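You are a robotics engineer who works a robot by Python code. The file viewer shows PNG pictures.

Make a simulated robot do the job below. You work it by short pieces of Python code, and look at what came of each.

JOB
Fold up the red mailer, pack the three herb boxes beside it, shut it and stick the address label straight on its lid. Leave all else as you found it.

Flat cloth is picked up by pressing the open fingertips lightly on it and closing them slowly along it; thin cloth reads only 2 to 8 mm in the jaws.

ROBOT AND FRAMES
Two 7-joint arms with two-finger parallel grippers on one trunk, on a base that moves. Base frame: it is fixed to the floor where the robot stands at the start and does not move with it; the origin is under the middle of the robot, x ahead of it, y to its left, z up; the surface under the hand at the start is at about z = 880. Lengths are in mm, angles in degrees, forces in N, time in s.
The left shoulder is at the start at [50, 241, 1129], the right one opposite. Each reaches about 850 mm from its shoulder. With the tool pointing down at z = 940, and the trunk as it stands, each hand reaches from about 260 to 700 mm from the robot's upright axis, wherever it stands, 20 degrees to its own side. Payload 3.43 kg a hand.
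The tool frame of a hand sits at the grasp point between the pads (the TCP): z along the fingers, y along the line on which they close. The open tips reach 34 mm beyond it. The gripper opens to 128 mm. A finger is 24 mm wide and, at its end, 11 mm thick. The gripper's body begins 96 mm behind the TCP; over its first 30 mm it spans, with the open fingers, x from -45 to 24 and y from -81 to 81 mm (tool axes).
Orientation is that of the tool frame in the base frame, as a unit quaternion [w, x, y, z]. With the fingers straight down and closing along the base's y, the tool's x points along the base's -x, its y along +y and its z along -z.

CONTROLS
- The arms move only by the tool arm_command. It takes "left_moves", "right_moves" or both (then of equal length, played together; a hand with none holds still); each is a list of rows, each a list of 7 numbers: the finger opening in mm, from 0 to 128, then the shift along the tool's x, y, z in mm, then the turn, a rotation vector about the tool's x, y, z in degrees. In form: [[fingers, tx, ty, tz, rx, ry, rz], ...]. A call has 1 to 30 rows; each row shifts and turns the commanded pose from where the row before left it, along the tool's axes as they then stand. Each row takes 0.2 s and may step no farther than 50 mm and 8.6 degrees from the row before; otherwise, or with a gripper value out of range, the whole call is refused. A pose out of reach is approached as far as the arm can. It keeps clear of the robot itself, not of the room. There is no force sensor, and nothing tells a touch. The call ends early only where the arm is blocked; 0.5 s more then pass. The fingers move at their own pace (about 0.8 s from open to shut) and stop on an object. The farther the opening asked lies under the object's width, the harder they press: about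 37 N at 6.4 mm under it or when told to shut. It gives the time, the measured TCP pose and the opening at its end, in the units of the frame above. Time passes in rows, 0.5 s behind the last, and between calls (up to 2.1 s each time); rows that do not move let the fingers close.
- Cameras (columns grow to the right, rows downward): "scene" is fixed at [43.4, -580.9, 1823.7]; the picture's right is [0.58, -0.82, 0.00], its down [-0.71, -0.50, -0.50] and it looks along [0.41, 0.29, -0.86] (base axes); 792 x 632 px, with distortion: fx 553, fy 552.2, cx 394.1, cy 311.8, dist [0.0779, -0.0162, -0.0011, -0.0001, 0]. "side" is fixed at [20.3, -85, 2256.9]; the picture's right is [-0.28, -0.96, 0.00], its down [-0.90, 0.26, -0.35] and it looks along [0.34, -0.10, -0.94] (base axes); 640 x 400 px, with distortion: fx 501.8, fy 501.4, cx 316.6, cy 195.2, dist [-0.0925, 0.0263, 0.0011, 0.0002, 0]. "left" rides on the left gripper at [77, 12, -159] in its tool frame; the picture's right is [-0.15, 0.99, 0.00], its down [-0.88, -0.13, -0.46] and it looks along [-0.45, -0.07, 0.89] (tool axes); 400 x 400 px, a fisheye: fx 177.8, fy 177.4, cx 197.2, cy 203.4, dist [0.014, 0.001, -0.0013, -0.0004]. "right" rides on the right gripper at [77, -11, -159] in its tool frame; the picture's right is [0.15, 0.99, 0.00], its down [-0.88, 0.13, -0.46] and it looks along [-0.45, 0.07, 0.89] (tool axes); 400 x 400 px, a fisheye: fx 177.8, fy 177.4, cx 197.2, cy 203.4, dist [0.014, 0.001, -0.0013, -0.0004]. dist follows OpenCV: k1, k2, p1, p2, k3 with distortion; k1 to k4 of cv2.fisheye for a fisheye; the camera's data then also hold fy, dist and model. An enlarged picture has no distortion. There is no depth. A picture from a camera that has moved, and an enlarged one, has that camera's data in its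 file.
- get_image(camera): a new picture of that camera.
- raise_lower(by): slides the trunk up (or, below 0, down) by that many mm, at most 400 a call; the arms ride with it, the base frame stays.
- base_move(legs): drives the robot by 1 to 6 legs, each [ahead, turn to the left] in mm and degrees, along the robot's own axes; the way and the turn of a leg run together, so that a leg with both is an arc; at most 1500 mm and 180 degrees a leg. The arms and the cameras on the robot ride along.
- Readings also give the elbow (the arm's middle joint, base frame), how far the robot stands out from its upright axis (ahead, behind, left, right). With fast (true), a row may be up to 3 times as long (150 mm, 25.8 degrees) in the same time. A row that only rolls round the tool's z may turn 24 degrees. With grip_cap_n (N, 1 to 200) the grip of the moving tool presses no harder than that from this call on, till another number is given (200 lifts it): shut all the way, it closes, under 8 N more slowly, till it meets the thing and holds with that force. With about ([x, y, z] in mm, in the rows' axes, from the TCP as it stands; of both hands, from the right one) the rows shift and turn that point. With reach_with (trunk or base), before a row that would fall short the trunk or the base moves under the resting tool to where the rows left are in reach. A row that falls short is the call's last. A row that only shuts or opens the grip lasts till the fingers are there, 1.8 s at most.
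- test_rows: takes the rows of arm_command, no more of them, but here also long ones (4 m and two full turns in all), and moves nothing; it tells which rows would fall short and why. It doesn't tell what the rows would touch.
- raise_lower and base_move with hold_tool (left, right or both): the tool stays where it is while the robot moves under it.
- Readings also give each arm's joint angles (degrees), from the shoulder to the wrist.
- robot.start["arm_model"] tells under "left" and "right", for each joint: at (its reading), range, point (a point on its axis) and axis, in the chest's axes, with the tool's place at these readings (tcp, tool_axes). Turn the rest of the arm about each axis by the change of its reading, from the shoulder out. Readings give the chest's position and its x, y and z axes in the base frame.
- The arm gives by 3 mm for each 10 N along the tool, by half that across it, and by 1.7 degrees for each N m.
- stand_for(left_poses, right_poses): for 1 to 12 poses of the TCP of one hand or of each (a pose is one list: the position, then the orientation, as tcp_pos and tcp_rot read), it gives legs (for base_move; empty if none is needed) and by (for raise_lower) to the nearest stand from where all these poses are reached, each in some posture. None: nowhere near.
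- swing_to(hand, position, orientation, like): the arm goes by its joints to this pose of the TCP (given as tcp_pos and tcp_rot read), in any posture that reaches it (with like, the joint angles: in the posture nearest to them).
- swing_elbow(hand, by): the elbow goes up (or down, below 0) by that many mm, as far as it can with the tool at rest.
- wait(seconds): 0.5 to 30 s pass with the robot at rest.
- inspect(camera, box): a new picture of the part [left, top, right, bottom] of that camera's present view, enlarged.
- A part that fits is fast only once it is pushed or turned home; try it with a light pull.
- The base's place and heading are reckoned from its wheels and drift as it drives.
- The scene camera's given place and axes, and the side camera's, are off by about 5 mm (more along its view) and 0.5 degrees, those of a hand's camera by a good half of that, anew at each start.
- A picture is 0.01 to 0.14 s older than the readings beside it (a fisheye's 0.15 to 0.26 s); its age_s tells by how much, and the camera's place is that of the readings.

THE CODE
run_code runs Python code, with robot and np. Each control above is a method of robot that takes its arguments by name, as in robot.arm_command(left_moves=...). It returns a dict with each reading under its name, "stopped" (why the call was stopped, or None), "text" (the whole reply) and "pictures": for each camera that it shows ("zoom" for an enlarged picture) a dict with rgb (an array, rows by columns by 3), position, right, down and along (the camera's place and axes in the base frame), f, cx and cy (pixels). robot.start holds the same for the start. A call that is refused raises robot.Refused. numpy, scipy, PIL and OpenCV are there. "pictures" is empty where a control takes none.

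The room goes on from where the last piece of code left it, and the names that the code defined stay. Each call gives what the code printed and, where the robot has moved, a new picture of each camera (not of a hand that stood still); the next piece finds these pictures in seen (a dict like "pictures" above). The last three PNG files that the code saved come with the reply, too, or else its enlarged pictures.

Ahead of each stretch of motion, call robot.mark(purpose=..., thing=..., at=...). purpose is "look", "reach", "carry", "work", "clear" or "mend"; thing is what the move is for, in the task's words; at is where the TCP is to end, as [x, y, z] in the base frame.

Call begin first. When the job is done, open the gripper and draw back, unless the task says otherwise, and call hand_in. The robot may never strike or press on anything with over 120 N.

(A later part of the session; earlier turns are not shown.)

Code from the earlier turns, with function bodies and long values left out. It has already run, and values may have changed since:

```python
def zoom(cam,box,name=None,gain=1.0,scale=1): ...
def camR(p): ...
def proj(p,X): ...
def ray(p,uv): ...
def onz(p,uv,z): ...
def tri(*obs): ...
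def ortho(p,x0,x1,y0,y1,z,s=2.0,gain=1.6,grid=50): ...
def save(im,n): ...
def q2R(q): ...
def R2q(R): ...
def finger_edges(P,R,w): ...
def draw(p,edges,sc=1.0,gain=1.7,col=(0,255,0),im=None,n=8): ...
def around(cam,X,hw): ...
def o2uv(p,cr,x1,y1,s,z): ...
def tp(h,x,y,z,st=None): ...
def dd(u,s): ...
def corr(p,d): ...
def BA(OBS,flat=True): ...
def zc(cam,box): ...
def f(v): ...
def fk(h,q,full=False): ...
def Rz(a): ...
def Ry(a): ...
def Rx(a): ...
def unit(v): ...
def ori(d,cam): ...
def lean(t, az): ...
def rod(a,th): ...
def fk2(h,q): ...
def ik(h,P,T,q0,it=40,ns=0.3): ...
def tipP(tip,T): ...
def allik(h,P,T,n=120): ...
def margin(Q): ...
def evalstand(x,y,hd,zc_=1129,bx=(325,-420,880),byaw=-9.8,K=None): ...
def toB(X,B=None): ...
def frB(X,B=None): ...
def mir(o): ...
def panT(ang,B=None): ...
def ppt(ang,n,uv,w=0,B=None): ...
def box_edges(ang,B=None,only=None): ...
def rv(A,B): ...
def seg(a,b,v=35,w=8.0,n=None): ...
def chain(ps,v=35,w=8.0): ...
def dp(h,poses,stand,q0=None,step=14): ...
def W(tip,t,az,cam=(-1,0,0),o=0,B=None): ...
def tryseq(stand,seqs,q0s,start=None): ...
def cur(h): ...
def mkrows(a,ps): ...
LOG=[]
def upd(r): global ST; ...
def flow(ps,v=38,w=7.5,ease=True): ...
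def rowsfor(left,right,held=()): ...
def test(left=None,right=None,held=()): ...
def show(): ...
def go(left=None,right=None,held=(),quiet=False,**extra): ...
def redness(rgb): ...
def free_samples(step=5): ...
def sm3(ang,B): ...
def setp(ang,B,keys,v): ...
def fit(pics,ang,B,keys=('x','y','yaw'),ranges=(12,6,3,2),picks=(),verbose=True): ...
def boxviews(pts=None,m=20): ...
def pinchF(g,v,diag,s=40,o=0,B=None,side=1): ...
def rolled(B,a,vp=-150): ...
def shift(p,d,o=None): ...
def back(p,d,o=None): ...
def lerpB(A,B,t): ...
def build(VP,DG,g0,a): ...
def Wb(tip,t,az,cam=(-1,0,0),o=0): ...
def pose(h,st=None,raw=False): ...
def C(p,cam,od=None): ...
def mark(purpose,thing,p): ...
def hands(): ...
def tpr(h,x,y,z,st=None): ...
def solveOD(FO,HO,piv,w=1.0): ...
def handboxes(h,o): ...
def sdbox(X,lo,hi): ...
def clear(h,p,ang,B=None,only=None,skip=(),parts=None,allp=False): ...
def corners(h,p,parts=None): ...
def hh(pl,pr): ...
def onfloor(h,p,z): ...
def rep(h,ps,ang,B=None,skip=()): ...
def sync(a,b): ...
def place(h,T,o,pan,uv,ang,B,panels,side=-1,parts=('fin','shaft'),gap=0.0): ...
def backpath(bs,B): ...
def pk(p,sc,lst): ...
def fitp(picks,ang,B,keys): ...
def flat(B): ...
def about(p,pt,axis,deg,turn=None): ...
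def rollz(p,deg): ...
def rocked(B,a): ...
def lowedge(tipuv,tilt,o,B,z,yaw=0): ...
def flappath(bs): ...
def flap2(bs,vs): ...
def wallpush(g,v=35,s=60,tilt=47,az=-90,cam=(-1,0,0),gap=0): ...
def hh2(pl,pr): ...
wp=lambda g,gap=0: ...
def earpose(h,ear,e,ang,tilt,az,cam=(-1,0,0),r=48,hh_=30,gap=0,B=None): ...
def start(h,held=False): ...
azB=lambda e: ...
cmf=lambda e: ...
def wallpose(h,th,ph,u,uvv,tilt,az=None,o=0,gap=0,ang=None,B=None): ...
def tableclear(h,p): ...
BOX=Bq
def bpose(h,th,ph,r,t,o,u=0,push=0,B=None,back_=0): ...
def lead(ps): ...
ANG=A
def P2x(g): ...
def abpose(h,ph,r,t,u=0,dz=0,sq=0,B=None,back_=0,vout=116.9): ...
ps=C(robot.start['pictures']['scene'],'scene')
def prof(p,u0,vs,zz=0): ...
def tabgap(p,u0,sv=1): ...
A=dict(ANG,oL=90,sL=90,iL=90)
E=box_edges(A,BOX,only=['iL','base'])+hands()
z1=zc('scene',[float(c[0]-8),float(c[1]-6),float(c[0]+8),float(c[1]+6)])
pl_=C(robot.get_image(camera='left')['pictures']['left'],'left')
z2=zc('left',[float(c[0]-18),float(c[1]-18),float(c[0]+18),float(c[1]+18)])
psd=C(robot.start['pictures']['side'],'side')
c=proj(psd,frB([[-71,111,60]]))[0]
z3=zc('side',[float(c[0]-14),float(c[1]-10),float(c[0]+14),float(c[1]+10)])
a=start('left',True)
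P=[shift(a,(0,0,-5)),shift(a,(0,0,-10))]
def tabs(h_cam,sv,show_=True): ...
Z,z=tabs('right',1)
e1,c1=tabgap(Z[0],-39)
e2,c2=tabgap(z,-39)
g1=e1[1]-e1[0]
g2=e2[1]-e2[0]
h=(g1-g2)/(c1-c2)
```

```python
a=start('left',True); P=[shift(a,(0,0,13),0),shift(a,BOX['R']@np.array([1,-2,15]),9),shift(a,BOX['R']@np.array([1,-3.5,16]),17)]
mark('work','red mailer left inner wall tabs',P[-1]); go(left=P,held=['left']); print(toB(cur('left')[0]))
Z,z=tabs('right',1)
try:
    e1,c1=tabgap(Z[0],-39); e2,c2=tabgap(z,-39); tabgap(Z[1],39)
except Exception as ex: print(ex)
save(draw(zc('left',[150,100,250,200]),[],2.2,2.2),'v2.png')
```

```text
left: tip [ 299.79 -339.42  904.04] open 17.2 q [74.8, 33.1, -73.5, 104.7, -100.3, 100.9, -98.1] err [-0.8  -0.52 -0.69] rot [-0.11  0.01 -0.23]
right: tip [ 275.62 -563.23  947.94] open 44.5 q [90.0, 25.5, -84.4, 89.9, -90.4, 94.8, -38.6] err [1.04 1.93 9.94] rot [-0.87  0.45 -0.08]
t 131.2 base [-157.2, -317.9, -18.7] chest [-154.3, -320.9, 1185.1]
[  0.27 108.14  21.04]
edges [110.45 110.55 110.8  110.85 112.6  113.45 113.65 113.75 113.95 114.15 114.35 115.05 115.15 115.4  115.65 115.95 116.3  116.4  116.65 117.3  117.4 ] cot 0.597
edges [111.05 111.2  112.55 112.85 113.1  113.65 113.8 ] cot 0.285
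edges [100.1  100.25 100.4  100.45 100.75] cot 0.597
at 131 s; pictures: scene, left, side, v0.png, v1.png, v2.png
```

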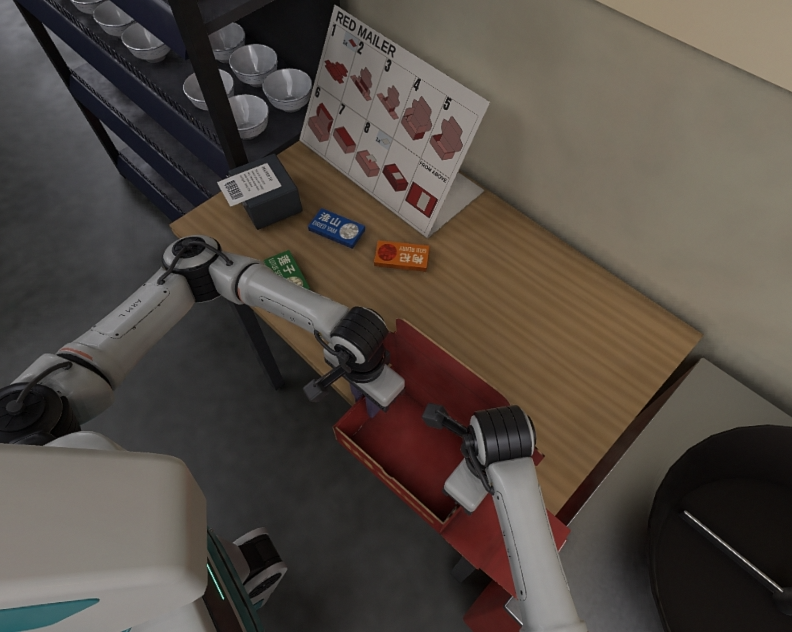

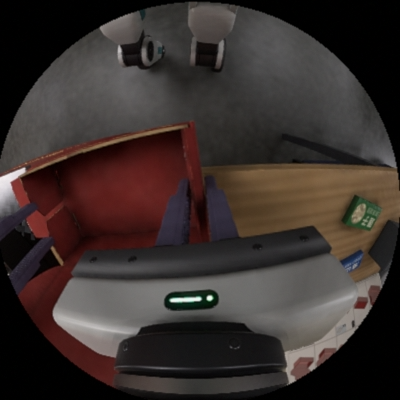

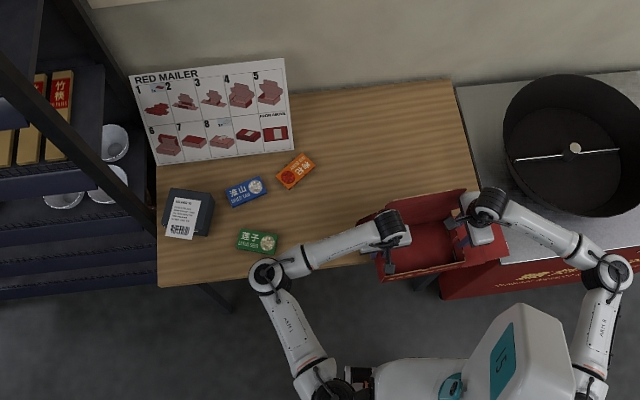

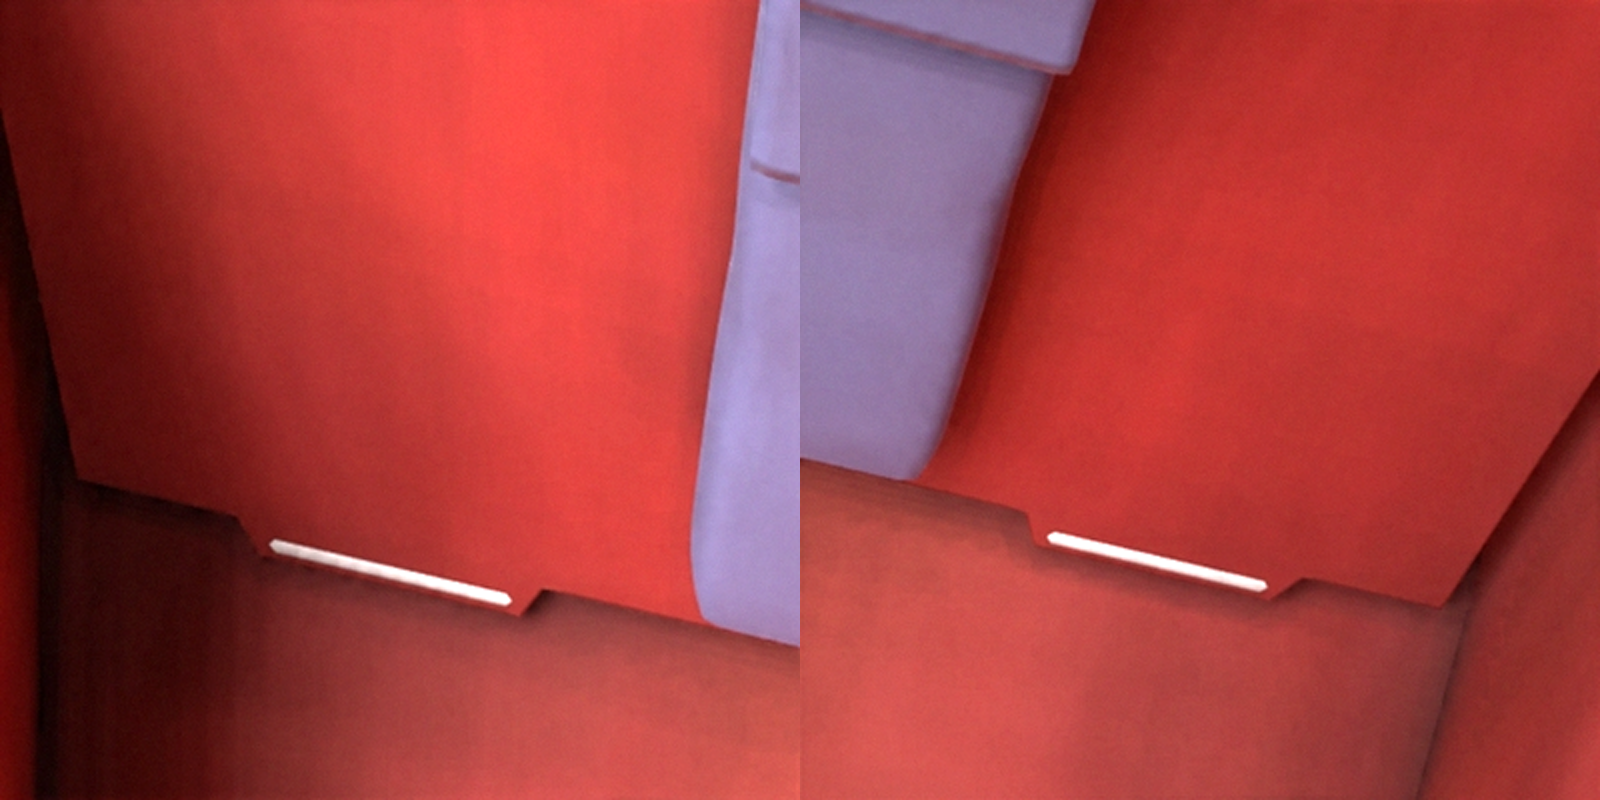

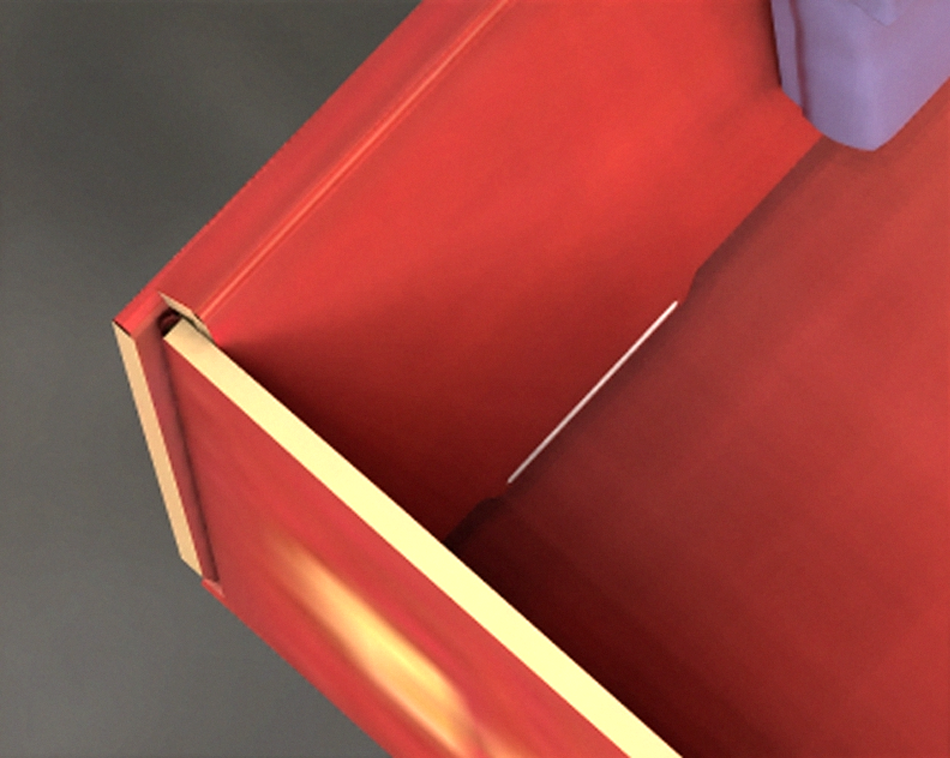

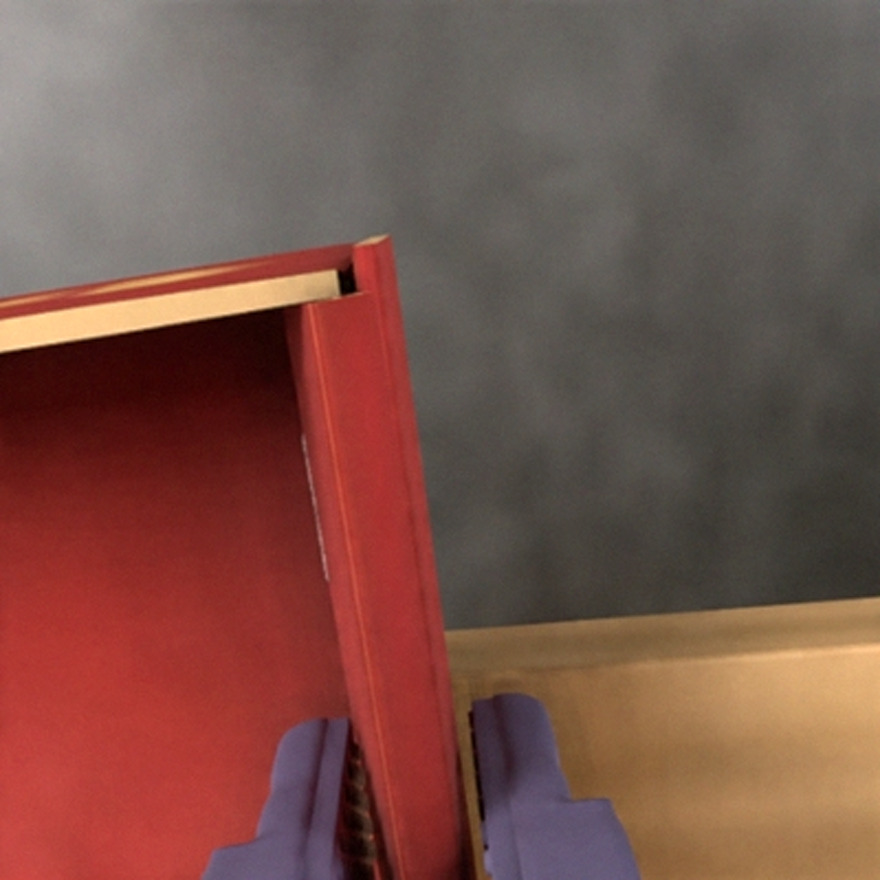

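```python
a=start('left',True); Rb=BOX['R']
P=[shift(a,Rb@np.array([0,2.4,-1.5]),12),shift(a,Rb@np.array([0,4.6,-4]),12),shift(a,Rb@np.array([0,5.4,-8.5]),12),shift(a,Rb@np.array([0,5.4,-14]),12)]
mark('mend','red mailer left inner wall tabs',P[-1]); go(left=P,held=['left']); print(toB(cur('left')[0]))
Z,z=tabs('right',1)
try:
    e1,c1=tabgap(Z[0],-39); e2,c2=tabgap(z,-39); tabgap(Z[1],39)
except Exception as ex: print(ex)
save(draw(zc('left',[150,100,250,200]),[],2.2,2.2),'v2.png')
```

```text
left: tip [ 300.18 -336.46  893.04] open 12.9 q [73.5, 34.2, -74.0, 105.0, -101.4, 99.2, -98.9] err [-0.99 -2.93  2.31] rot [ 0.46 -0.02 -0.23]
right: tip [ 275.62 -563.23  947.94] open 44.2 q [90.0, 25.4, -84.4, 89.9, -90.4, 94.8, -38.7] err [1.04 1.93 9.94] rot [-0.87  0.45 -0.08]
t 132.3 base [-157.2, -317.9, -18.7] chest [-154.5, -321.1, 1185.2]
[  0.33 111.13  10.04]
edges [102.6  103.35] cot 0.597
edges [104.1  104.55] cot 0.285
edges [103.   103.75] cot 0.597
at 132 s; pictures: scene, left, side, v0.png, v1.png, v2.png
```

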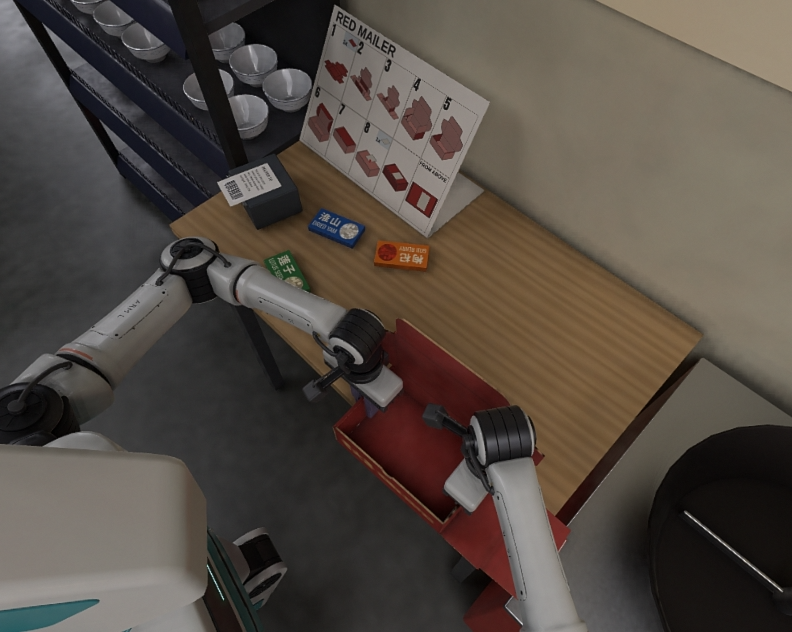

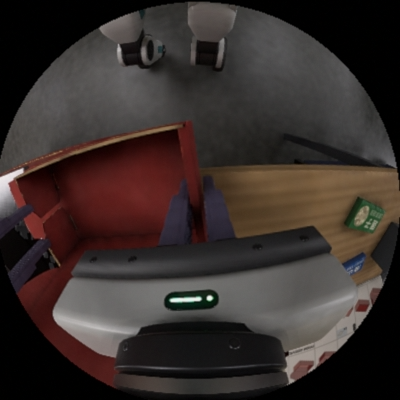

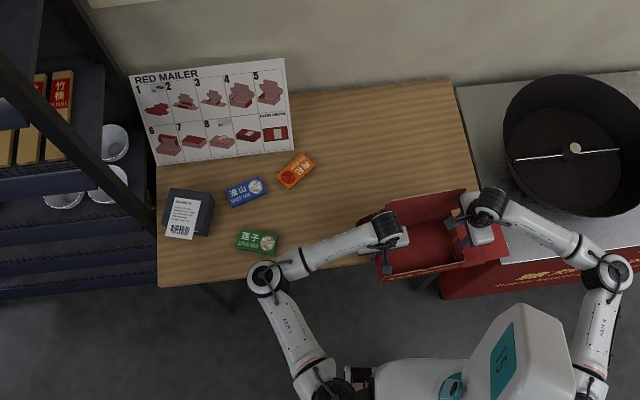

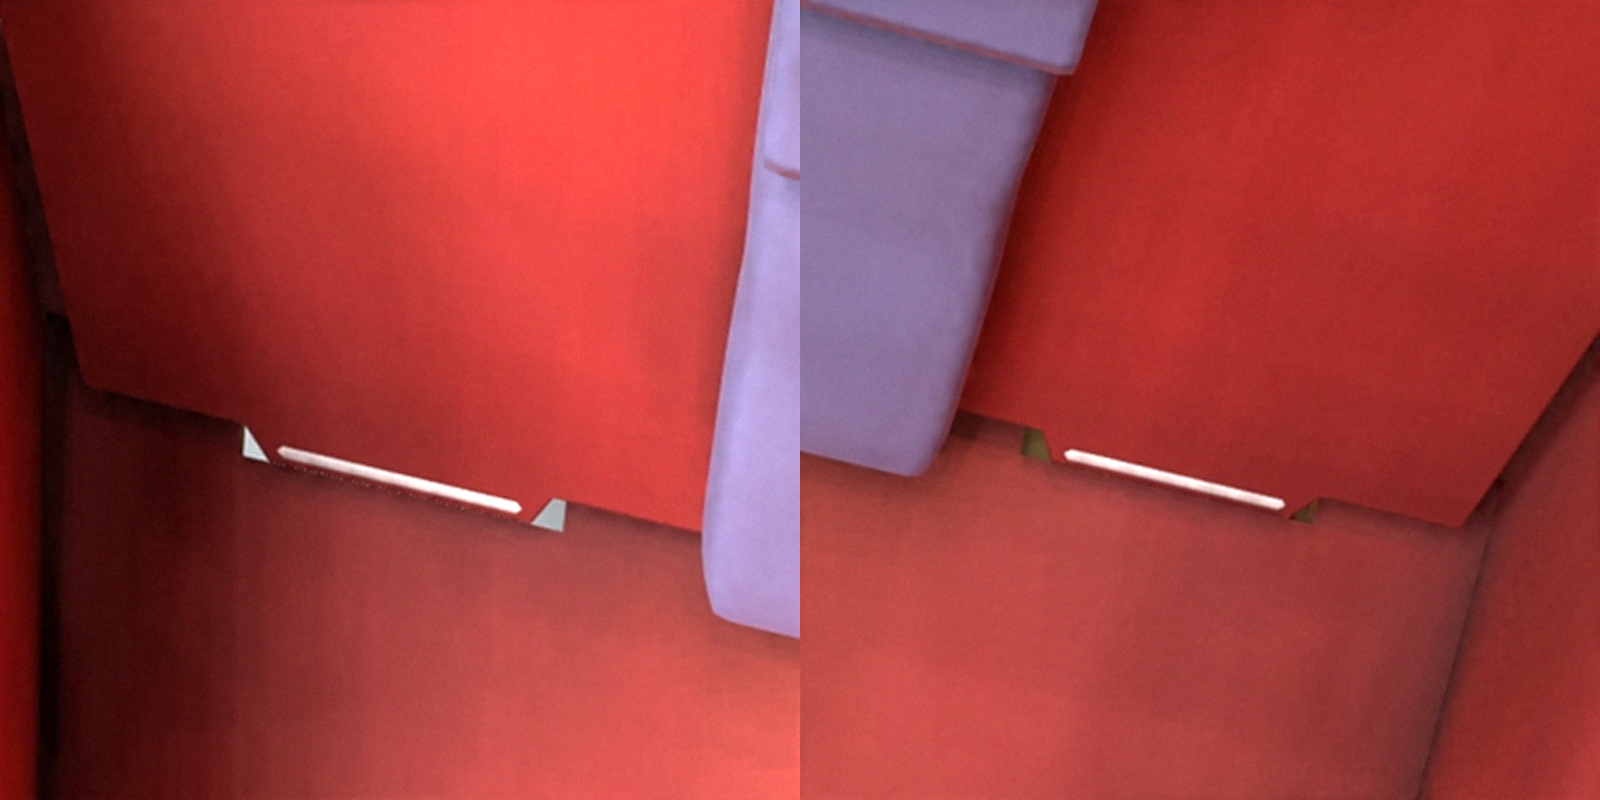

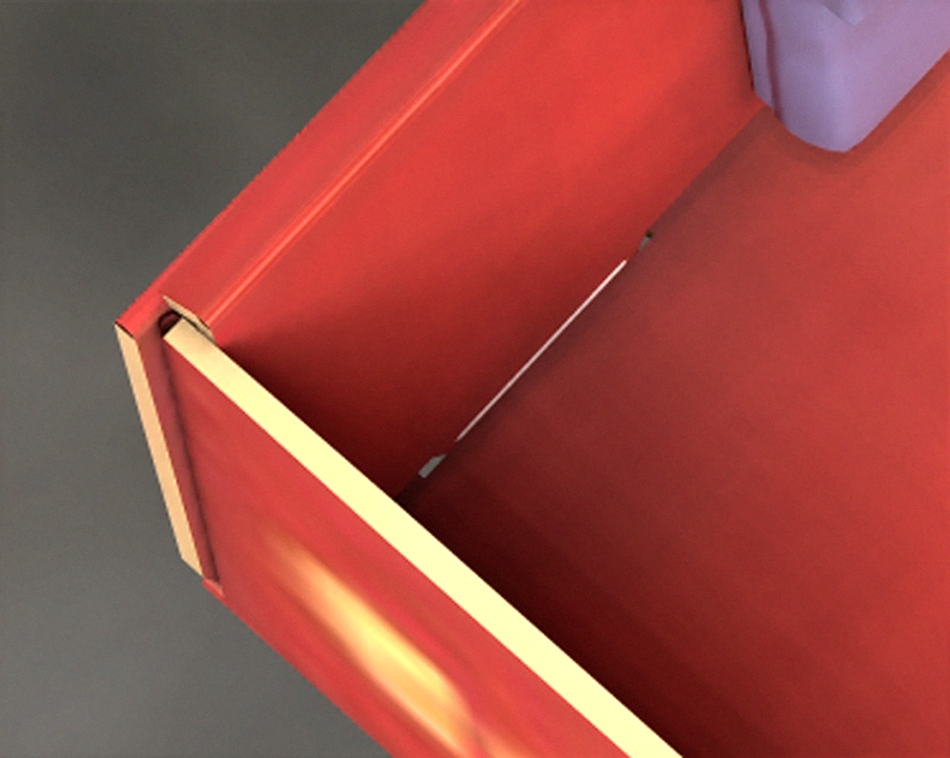

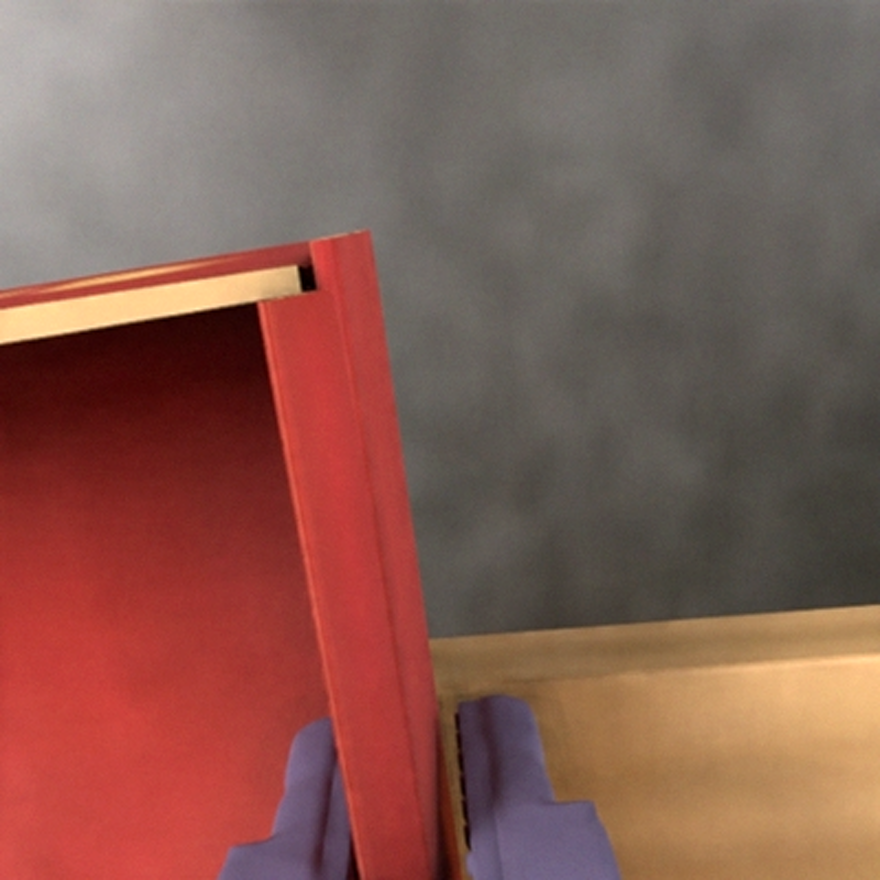

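```python
a=start('left',True)
P=[shift(a,Rb@np.array([0,2.0,-2]),12),shift(a,Rb@np.array([0,3.0,-5]),12),shift(a,Rb@np.array([0,3.0,-8.5]),12)]
mark('mend','red mailer left inner wall tabs',P[-1]); go(left=P,held=['left']); print(toB(cur('left')[0]))
Z,z=tabs('right',1)
try:
    e1,c1=tabgap(Z[0],-39); e2,c2=tabgap(z,-39); tabgap(Z[1],39)
except Exception as ex: print(ex)
save(draw(zc('left',[150,100,250,200]),[],2.2,2.2),'v2.png')
```

```text
left: tip [ 301.25 -334.49  884.44] open 13.6 q [72.8, 34.4, -74.6, 105.1, -102.3, 98.4, -99.2] err [-0.24 -3.95  2.21] rot [ 0.34 -0.13 -0.23]
right: tip [ 275.67 -563.18  947.95] open 44.2 q [90.0, 25.4, -84.4, 89.9, -90.4, 94.7, -38.7] err [1.1  1.97 9.95] rot [-0.95  0.54 -0.24]
t 133.4 base [-157.2, -317.9, -18.7] chest [-156.5, -321.9, 1185.7]
[  1.19 113.19   1.44]
edges [102.4  103.8  104.15 104.8 ] cot 0.597
edges [104.15 105.8 ] cot 0.285
edges [102.9  104.1  104.5  105.25] cot 0.597
at 133 s; pictures: scene, left, side, v0.png, v1.png, v2.png
```

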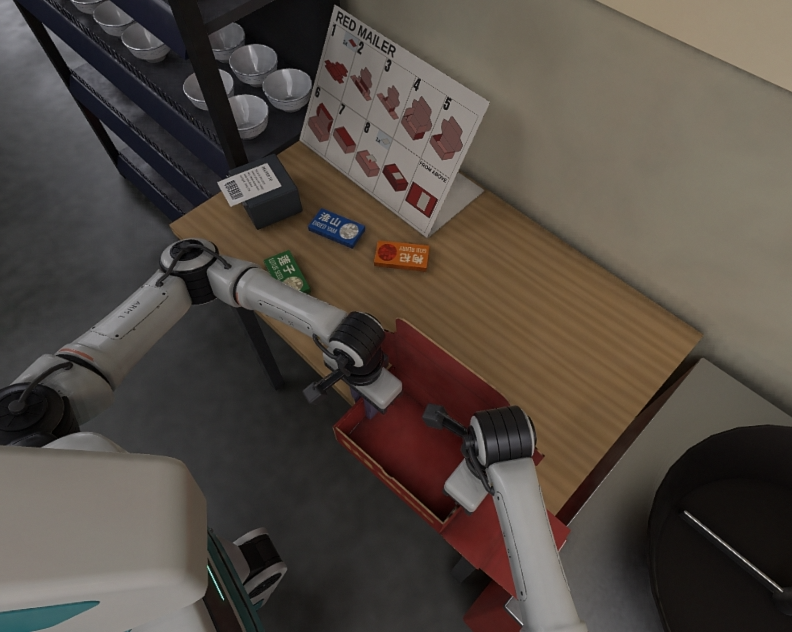

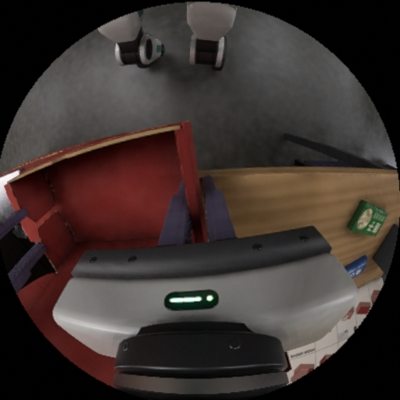

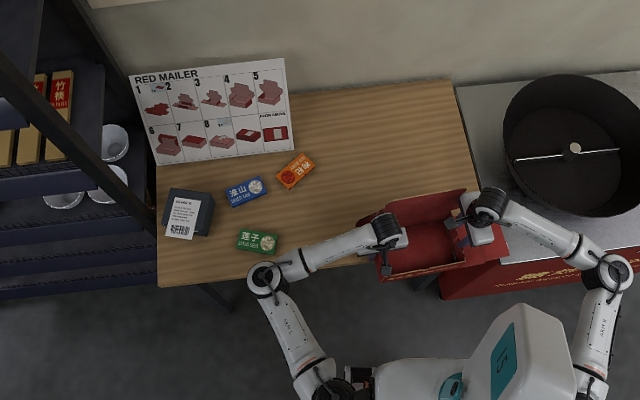

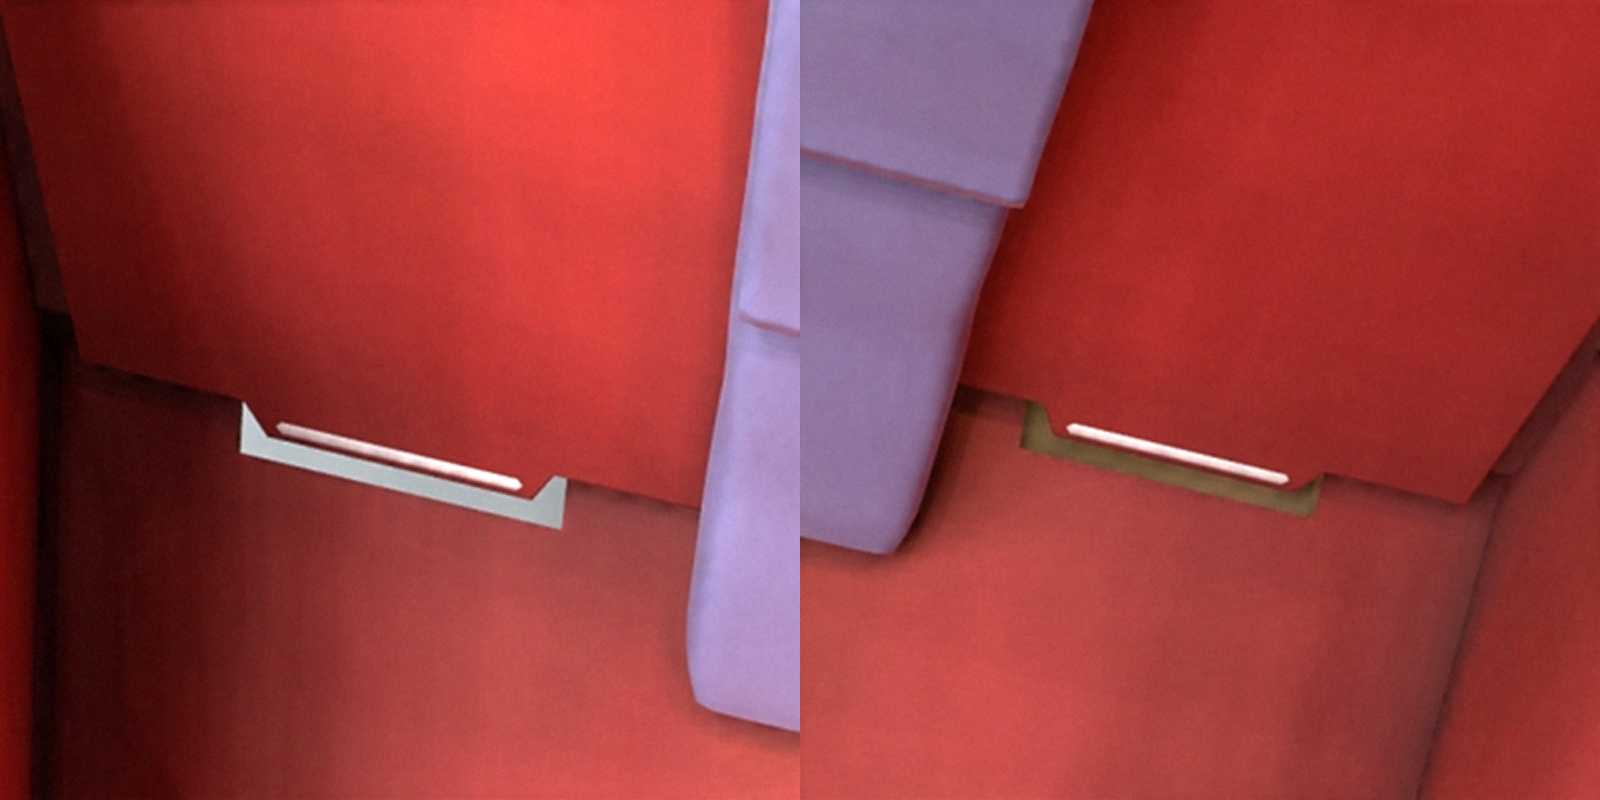

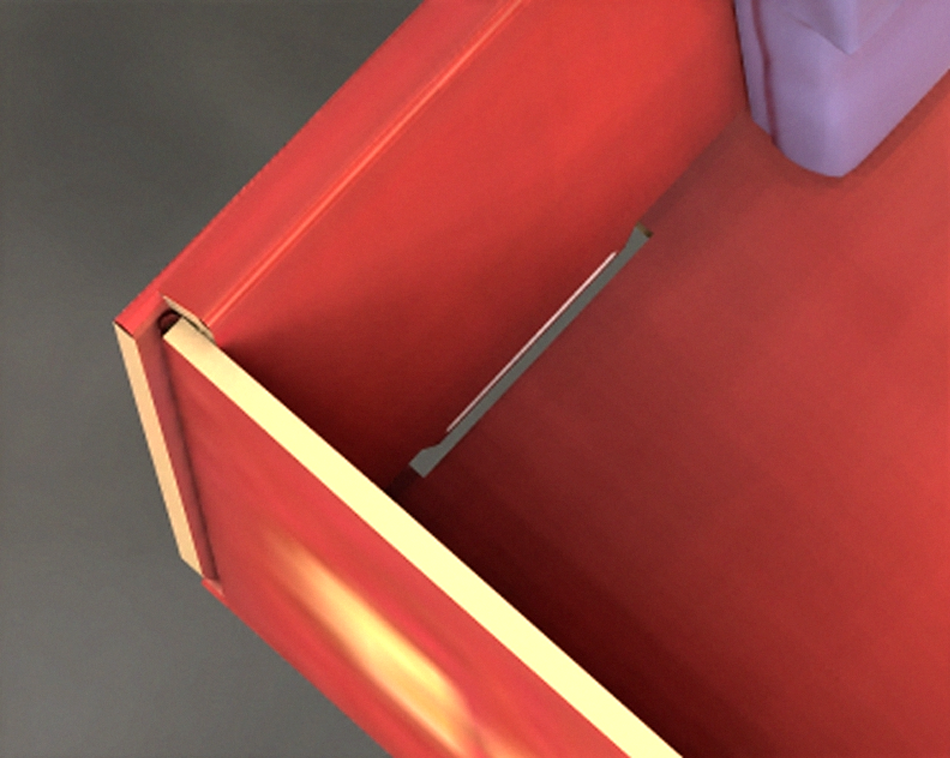

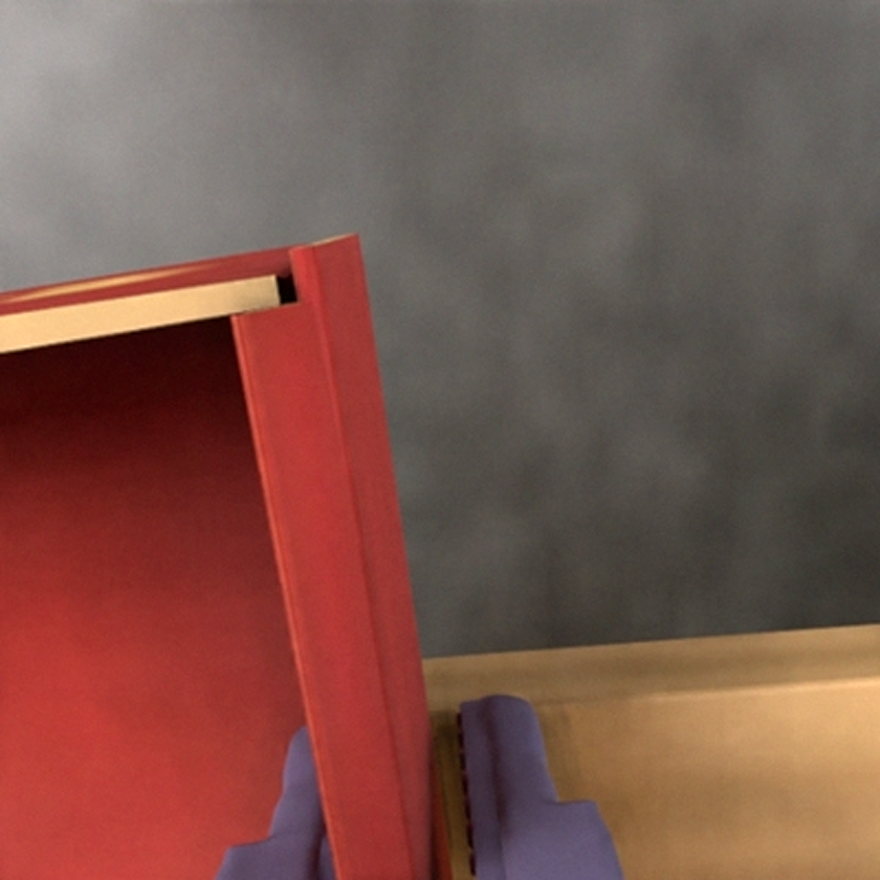

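```python
BOX=dict(BOX); BOX['c']=BOX['c']+Rb@np.array([0,-1.4,0])
ANG.update(F=90,B=90,lid=3,oL=90,sL=60,iL=120,eFL=90,eBL=90,eFR=82,eBR=83)
print(toB(cur('left')[0]))
def doorstop(h,u=36,tilt=54,az=104,vface=107.6,B=None):
    B=B or BOX; sv=1 if h=='right' else -1
    p=W((u,0,20),tilt,-sv*az,(-1,0,0),0,B); c=toB(corners(h,p,'fin'),B)
    return shift(p,B['R']@np.array([0,sv*(vface-(sv*c[:,1]).max()),-c[:,2].min()]))
ds=doorstop('right'); print(toB(ds[0]))
b=start('right',True)
r1=shift(b,(0,0,38),30); r2=Wb((-5,-85,112),14,-110,(-0.55,0.85,0),0); r3=Wb((5,-10,80),36,-108,(-1,0.35,0.2),0); r4=shift(ds,Rb@np.array([-4,-30,16])); r5=shift(ds,Rb@np.array([0,-8,5]))
pR=flow([b,r1,r2,r3,r4,r5],v=38,w=8.0)+[shift(ds,Rb@np.array([0,3,2.5])),shift(ds,Rb@np.array([0,5.5,-3])),shift(ds,Rb@np.array([0,6,-8.5]))]
rep('right',pR,ANG,BOX)
sqL=Wb((1,112.4,-2),0,0,(-1,0,0),0); sq0=Wb((1,112.4,2),0,0,(-1,0,0),8)
print([hh2(sq0,p) for p in pR]); tp_=Wb((4,120,75),0,0,(-1,0,0),14); print(hh2(tp_,ds))
test(right=pR,held=['right'])
```

```text
[  1.19 114.59   1.44]
[36.   99.13 10.21]
right -6:tuck/body -5:tuck/body 1:tuck/body 6:tuck/body 9:tuck/body 9:tuck/body 8:tuck/body 17:tuck/body 24:tuck/body 29:tuck/body 32:lid/bump 30:lid/bump 27:lid/bump 22:lid/bump 17:lid/bump 12:eFR/body 5:base/fin-1 -2:iL/fin+1 -2:iL/fin+1 -5:base/fin-1
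[(70, 'wrist', 'cam'), (72, 'wrist', 'cam'), (76, 'wrist', 'cam'), (81, 'wrist', 'cam'), (85, 'wrist', 'cam'), (89, 'wrist', 'cam'), (98, 'wrist', 'cam'), (102, 'body', 'fin+1'), (90, 'body', 'fin+1'), (77, 'body', 'fin+1'), (66, 'body', 'fin+1'), (57, 'body', 'shaft+1'), (49, 'body', 'shaft+1'), (46, 'shaft-1', 'fin+1'), (28, 'shaft-1', 'fin+1'), (18, 'fin-1', 'fin+1'), (10, 'fin-1', 'fin+1'), (1, 'body', 'body'), (1, 'body', 'body'), (0, 'body', 'body')]
(37, 'fin-1', 'shaft+1')
test 20 rows: every row is in reach
at 133 s; pictures: scene, side
```

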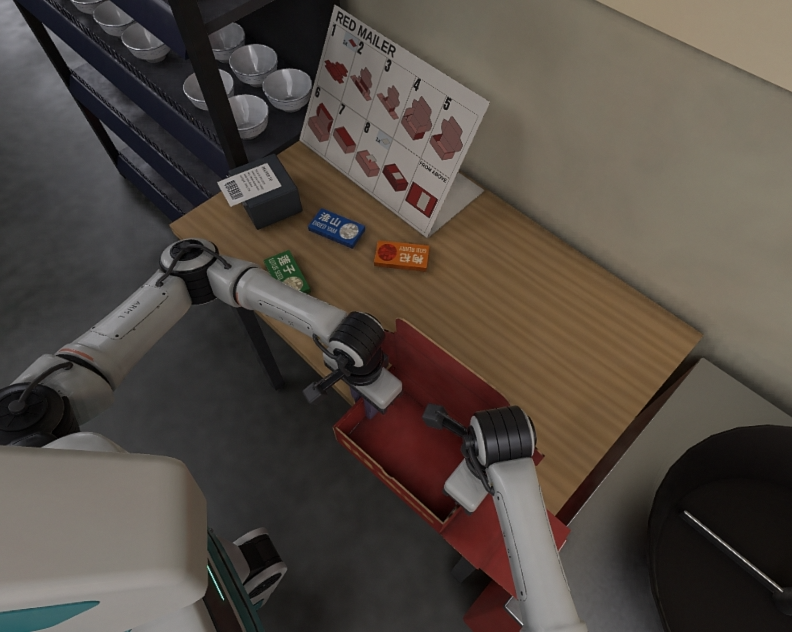

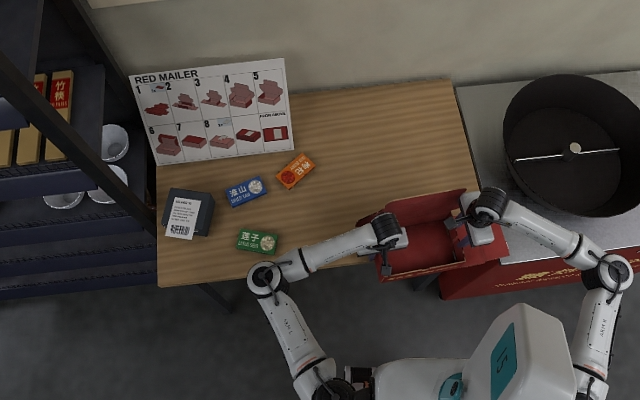

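```python
def doorstop(h,u=36,tilt=54,az=104,roll=0,vface=107.6,B=None):
    B=B or BOX; sv=1 if h=='right' else -1
    p=rollz(W((u,0,20),tilt,-sv*az,(-1,0,0),0,B),roll*sv); c=toB(corners(h,p,'fin'),B)
    return shift(p,B['R']@np.array([0,sv*(vface-(sv*c[:,1]).max()),-c[:,2].min()]))
res=[]
for tilt in (46,50,54,58):
  for az in (100,106,112,118):
    for roll in (0,30,50,70,90,-30):
      for u in (34,42):
        d=doorstop('right',u,tilt,az,roll); c1=hh2(sq0,d); c2=clear('right',d,ANG,BOX,parts=('shaft','body','bump','flange','wrist','cam','brk'),skip=('iL','base','sL','oL'))
        c3=hh2(tp_,d); res.append((min(c1[0],c2[0],c3[0]),tilt,az,roll,u,c1,round(c2[0]),c2[1:],c3))
res.sort(reverse=True)
for r_ in res[:12]: print(r_)
print(toB(frB([0,0,0])+doorstop('right',36,54,104,50)[1][:,0]*10))
```

```text
(6.383698799655625, 54, 112, 30, 42, (7, 'body', 'body'), 6, ('F', 'body'), (35, 'fin-1', 'shaft+1'))
(5.2868903947573, 58, 100, 0, 34, (7, 'fin-1', 'fin+1'), 5, ('F', 'cam'), (39, 'fin-1', 'shaft+1'))
(5.106878512047603, 54, 100, 0, 34, (6, 'body', 'body'), 5, ('lid', 'bump'), (37, 'fin-1', 'shaft+1'))
(5, 58, 112, 0, 34, (5, 'fin-1', 'fin+1'), 5, ('F', 'flange'), (38, 'fin-1', 'shaft+1'))
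(5, 58, 106, 30, 34, (5, 'fin-1', 'fin-1'), 10, ('F', 'body'), (36, 'fin-1', 'shaft+1'))
(5, 54, 106, 30, 34, (5, 'fin-1', 'fin-1'), 11, ('lid', 'body'), (34, 'fin-1', 'shaft+1'))
(4.621333336933181, 58, 106, 30, 42, (12, 'fin-1', 'fin-1'), 5, ('lid', 'body'), (38, 'fin-1', 'shaft+1'))
(4.286199190656458, 58, 112, 30, 42, (12, 'fin-1', 'fin-1'), 4, ('F', 'body'), (37, 'fin-1', 'shaft+1'))
(4.1626863805928105, 46, 118, 70, 42, (9, 'fin-1', 'fin-1'), 4, ('lid', 'body'), (29, 'body', 'cam'))
(4, 54, 106, 0, 42, (4, 'body', 'body'), 9, ('lid', 'bump'), (37, 'fin-1', 'shaft+1'))
(4, 54, 106, 0, 34, (4, 'body', 'body'), 14, ('F', 'cam'), (37, 'fin-1', 'shaft+1'))
(4, 50, 106, 30, 34, (4, 'body', 'body'), 8, ('lid', 'wrist'), (32, 'fin-1', 'shaft+1'))
[-6.3   5.6   5.38]
at 133 s; pictures: none, as the robot has not moved
```

```python
a=start('left',True); print(toB(a[0]),a[2])
def leanback(p,deg,dz=0,du=0,dv=0,o=None):
    R=rod(Rb[:,1],-np.radians(deg)); return (p[0]+Rb@np.array([du,dv,dz]),R@p[1],p[2] if o is None else o)
PL=[leanback(a,d,2.5+12*np.sin(np.radians(d)),d/35*2,-d/35*1.0) for d in (5,12,20,28,35)]
sqL=Wb((3,112.4,8),35,180,(-1,0,-1),0); print(rv(PL[-1][1],sqL[1]),toB(PL[-1][0]))
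rep('left',PL+[shift(sqL,(0,0,0),9)],ANG,BOX,skip=('iL','oL','sL','eFL','eBL'))
topR=Wb((13,109,77.5),5,-90,(-1,0,0),0)
r1=shift(b,(0,0,38),30); r2=Wb((-2,-70,112),2,-90,(-0.5,0.85,0),0); r3=Wb((6,50,112),4,-90,(-1,0.15,0),0); r4=shift(topR,Rb@np.array([0,-3,22]))
pR=flow([b,r1,r2,r3,r4,shift(topR,(0,0,5))],v=38,w=8.0)
rep('right',pR,ANG,BOX); print([hh2(sqL,p) for p in pR[-6:]+[shift(topR,(0,0,-4))]])
test(left=PL+[sqL],held=['left']); test(right=pR+[shift(topR,(0,0,-15))],held=['right'])
```

```text
[  1.   118.55  -0.77] 12
[ 0. -0.  0.] [  3.   117.55   8.61]
left 2:base/fin-1 2:base/fin-1 2:base/fin-1 2:base/fin-1 2:base/fin-1 1:base/fin-1
right -6:tuck/body -6:tuck/body -4:tuck/body -6:tuck/body -8:tuck/body -7:tuck/body -5:tuck/body -3:tuck/body 1:tuck/body 5:tuck/bump 3:tuck/bump 2:tuck/bump 1:tuck/bump -1:tuck/bump -3:tuck/bump -3:tuck/bump
[(36, 'wrist', 'cam'), (32, 'wrist', 'cam'), (29, 'wrist', 'cam'), (26, 'wrist', 'cam'), (25, 'wrist', 'cam'), (15, 'wrist', 'cam'), (13, 'wrist', 'cam')]
test 6 rows: every row is in reach
test 17 rows: right hand would fall short: row 12, 13, 14, 15, 16 (row 12: the arm would meet the other arm; short by 13.0 mm and 5.0 degrees; no clear posture reaches the last pose from here; it does with the base 100.0 mm ahead and 0.0 to the left; with reach_with the robot looks for a place from which the rows are in reach)
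at 133 s; pictures: scene, side
```

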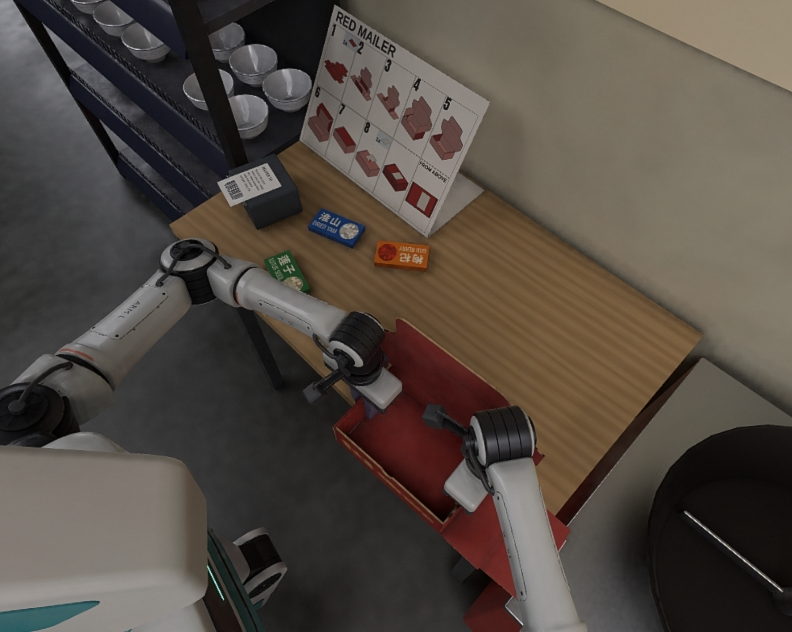

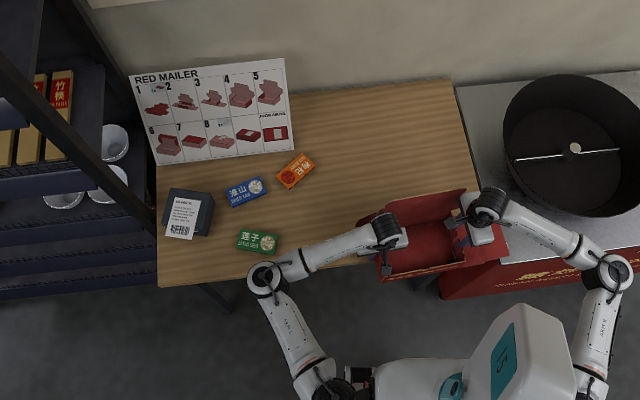

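```python
res=[]
for ll in (35,40):
  s_=Wb((3+(ll-35)*1.6,112.4,8.6),ll,180,(-1,0,-1),9)
  for tl in (5,12):
    for ro in (0,20,40,60,90,-20):
      for u in (6,14):
        cm=(-np.cos(np.radians(ro)),np.sin(np.radians(ro)),0); t_=Wb((u,109,74),tl,-90,cm,0)
        c1=hh2(s_,t_); c2=clear('right',t_,dict(ANG,lid=0),BOX,only=['lid','tuck','dL'])
        res.append((c1[0],ll,tl,ro,u,c1[1:],round(c2[0]),c2[1:]))
res.sort(reverse=True)
for r_ in [x for x in res if x[6]>-4][:12]: print(r_)
```

```text
(23, 40, 5, 0, 14, ('shaft-1', 'fin+1'), 7, ('lid', 'bump'))
(22, 40, 12, 0, 14, ('shaft-1', 'fin-1'), 6, ('tuck', 'wrist'))
(22, 40, 12, -20, 14, ('shaft+1', 'fin+1'), 2, ('tuck', 'bump'))
(21, 40, 5, 20, 14, ('shaft-1', 'fin-1'), 2, ('tuck', 'bump'))
(21, 40, 5, -20, 14, ('shaft+1', 'fin+1'), 2, ('tuck', 'bump'))
(21, 35, 12, 40, 14, ('shaft-1', 'fin-1'), 0, ('tuck', 'flange'))
(21, 35, 5, 40, 14, ('shaft-1', 'fin-1'), 0, ('tuck', 'flange'))
(20, 40, 12, 40, 14, ('shaft-1', 'fin-1'), 0, ('tuck', 'flange'))
(20, 40, 12, 20, 14, ('shaft-1', 'fin-1'), 2, ('tuck', 'bump'))
(20, 40, 5, 40, 14, ('shaft-1', 'fin-1'), 0, ('tuck', 'flange'))
(18, 35, 12, -20, 14, ('wrist', 'cam'), 2, ('tuck', 'bump'))
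(17, 40, 5, 90, 6, ('shaft-1', 'fin-1'), -3, ('lid', 'body'))
at 133 s; pictures: none, as the robot has not moved
```

```python
a=start('left',True)
PL=[leanback(a,d,2.8+12*np.sin(np.radians(d)),d/40*9,-d/40*1.0) for d in (5,13,21,29,36,40)]
sqL=Wb((10,112.9,9.5),40,180,(-1,0,-1),0); print(toB(PL[-1][0]))
rep('left',PL+[shift(sqL,(0,0,0),9)],ANG,BOX,skip=('iL','oL','sL','eFL','eBL','base'))
topR=Wb((13,109,77.5),7,-90,(-1,0.15,0),0)
r1=shift(b,Rb@np.array([-2,0,36]),30); r2=Wb((-6,-75,110),2,-90,(-0.55,0.8,0),0); r3=Wb((2,45,112),5,-90,(-1,0.25,0),0); r4=shift(topR,Rb@np.array([0,-3,22]))
pR=flow([b,r1,r2,r3,r4,shift(topR,(0,0,5))],v=38,w=8.0)
rep('right',pR,ANG,BOX); print([hh2(sqL,p) for p in pR[-4:]+[shift(topR,(0,0,-4))]])
test(left=PL+[sqL],right=[b]*7+pR+[shift(topR,(0,0,-15))],held=['left','right'])
```

```text
[ 10.   117.55   9.75]
left 20:dL/bump 38:dL/bump 38:F/shaft-1 28:F/shaft-1 18:F/shaft-1 12:F/shaft-1 12:F/shaft-1
right -5:tuck/body -4:tuck/body -2:tuck/body -3:tuck/body -5:tuck/body -4:tuck/body -1:tuck/body 3:tuck/body 7:tuck/body 8:tuck/bump 5:tuck/bump 3:tuck/bump -2:tuck/bump -4:tuck/bump -4:tuck/bump
[(42, 'bump', 'shaft+1'), (37, 'bump', 'fin+1'), (38, 'bump', 'shaft-1'), (26, 'shaft-1', 'fin-1'), (21, 'shaft-1', 'fin-1')]
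test 23 rows: every row is in reach
at 133 s; pictures: scene, side
```

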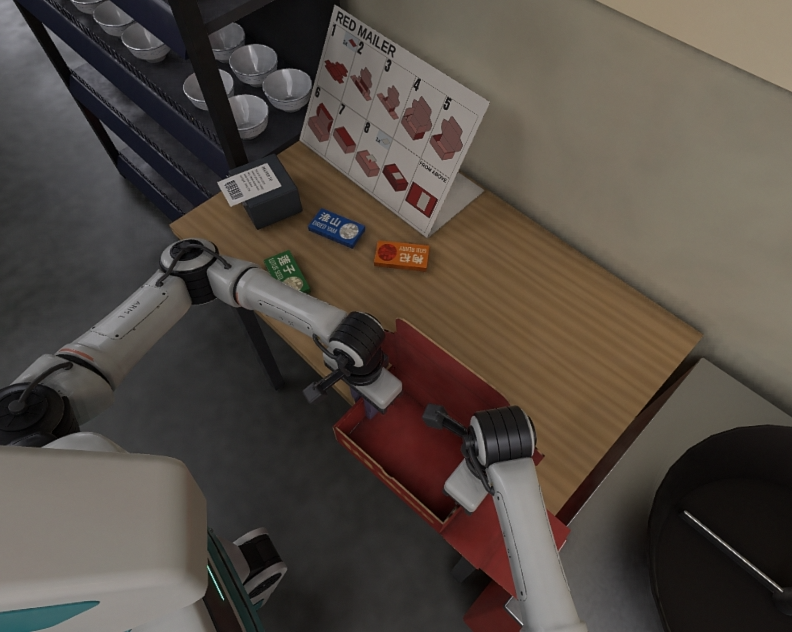

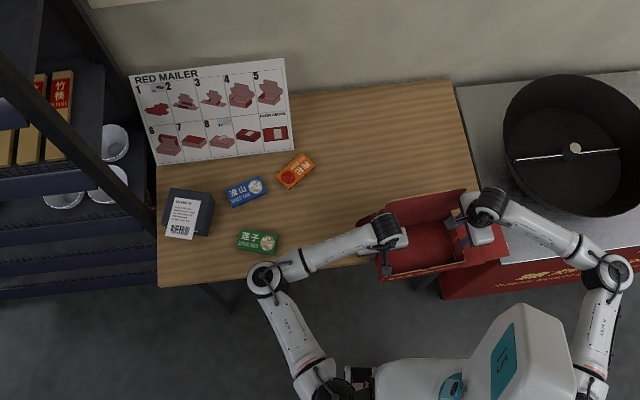

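```python
a=start('left',True)
PL=[leanback(a,d,1.2+12*np.sin(np.radians(d)),-12*(1-np.cos(np.radians(d)))+d/37*3,-d/37*1.0) for d in (5,13,21,29,37)]
sqL=shift(PL[-1],Rb@np.array([0,-4.4,0]),0); print(toB(sqL[0]))
rep('left',PL+[shift(sqL,(0,0,0),9)],ANG,BOX,skip=('iL','oL','sL','eFL','eBL','base')); print(hh2(sqL,shift(topR,(0,0,-4))))
if test(left=PL+[sqL],right=[b]*6+pR+[shift(topR,(0,0,-15))],held=['left','right']):
    mark('work','red mailer left inner wall',sqL); go(left=PL+[shift(sqL,Rb@np.array([0,2,0]),4),sqL,sqL],held=['left'],grip_cap_n=18); print(toB(cur('left')[0]))
    Z,z=tabs('right',1)
    try:
        e1,c1=tabgap(Z[0],-39); e2,c2=tabgap(z,-39); tabgap(Z[1],39)
    except Exception as ex: print(ex)
```

```text
[  1.58 113.15   7.65]
left 21:dL/bump 40:dL/bump 34:F/shaft-1 22:F/shaft-1 9:F/shaft-1 9:F/shaft-1
(19, 'wrist', 'cam')
test 22 rows: every row is in reach
left: tip [ 301.9  -332.6   890.97] open 9.2 q [78.6, 31.8, -96.7, 131.7, -139.4, 102.9, -67.8] err [0.41 3.37 0.32] rot [-1.44  0.05 -1.12]
right: tip [ 276.57 -562.68  949.14] open 45.4 q [90.2, 25.4, -84.2, 89.8, -90.1, 95.0, -38.9] err [ 2.    2.48 11.14] rot [-0.78  0.53 -0.48]
t 135.2 base [-157.2, -317.8, -18.7] chest [-154.6, -320.8, 1182.9]
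[  1.63 116.54   7.97]
edges [107.25 109.6  118.15] cot 0.585
edges [100.05 100.35 101.   101.2  101.25 101.4  103.3  103.35 104.25 104.35 106.5  106.95 109.95 110.   114.55 114.95] cot 0.283
edges [111.   112.1  112.35 113.2 ] cot 0.585
at 135 s; pictures: scene, left, side, v0.png, v1.png
```

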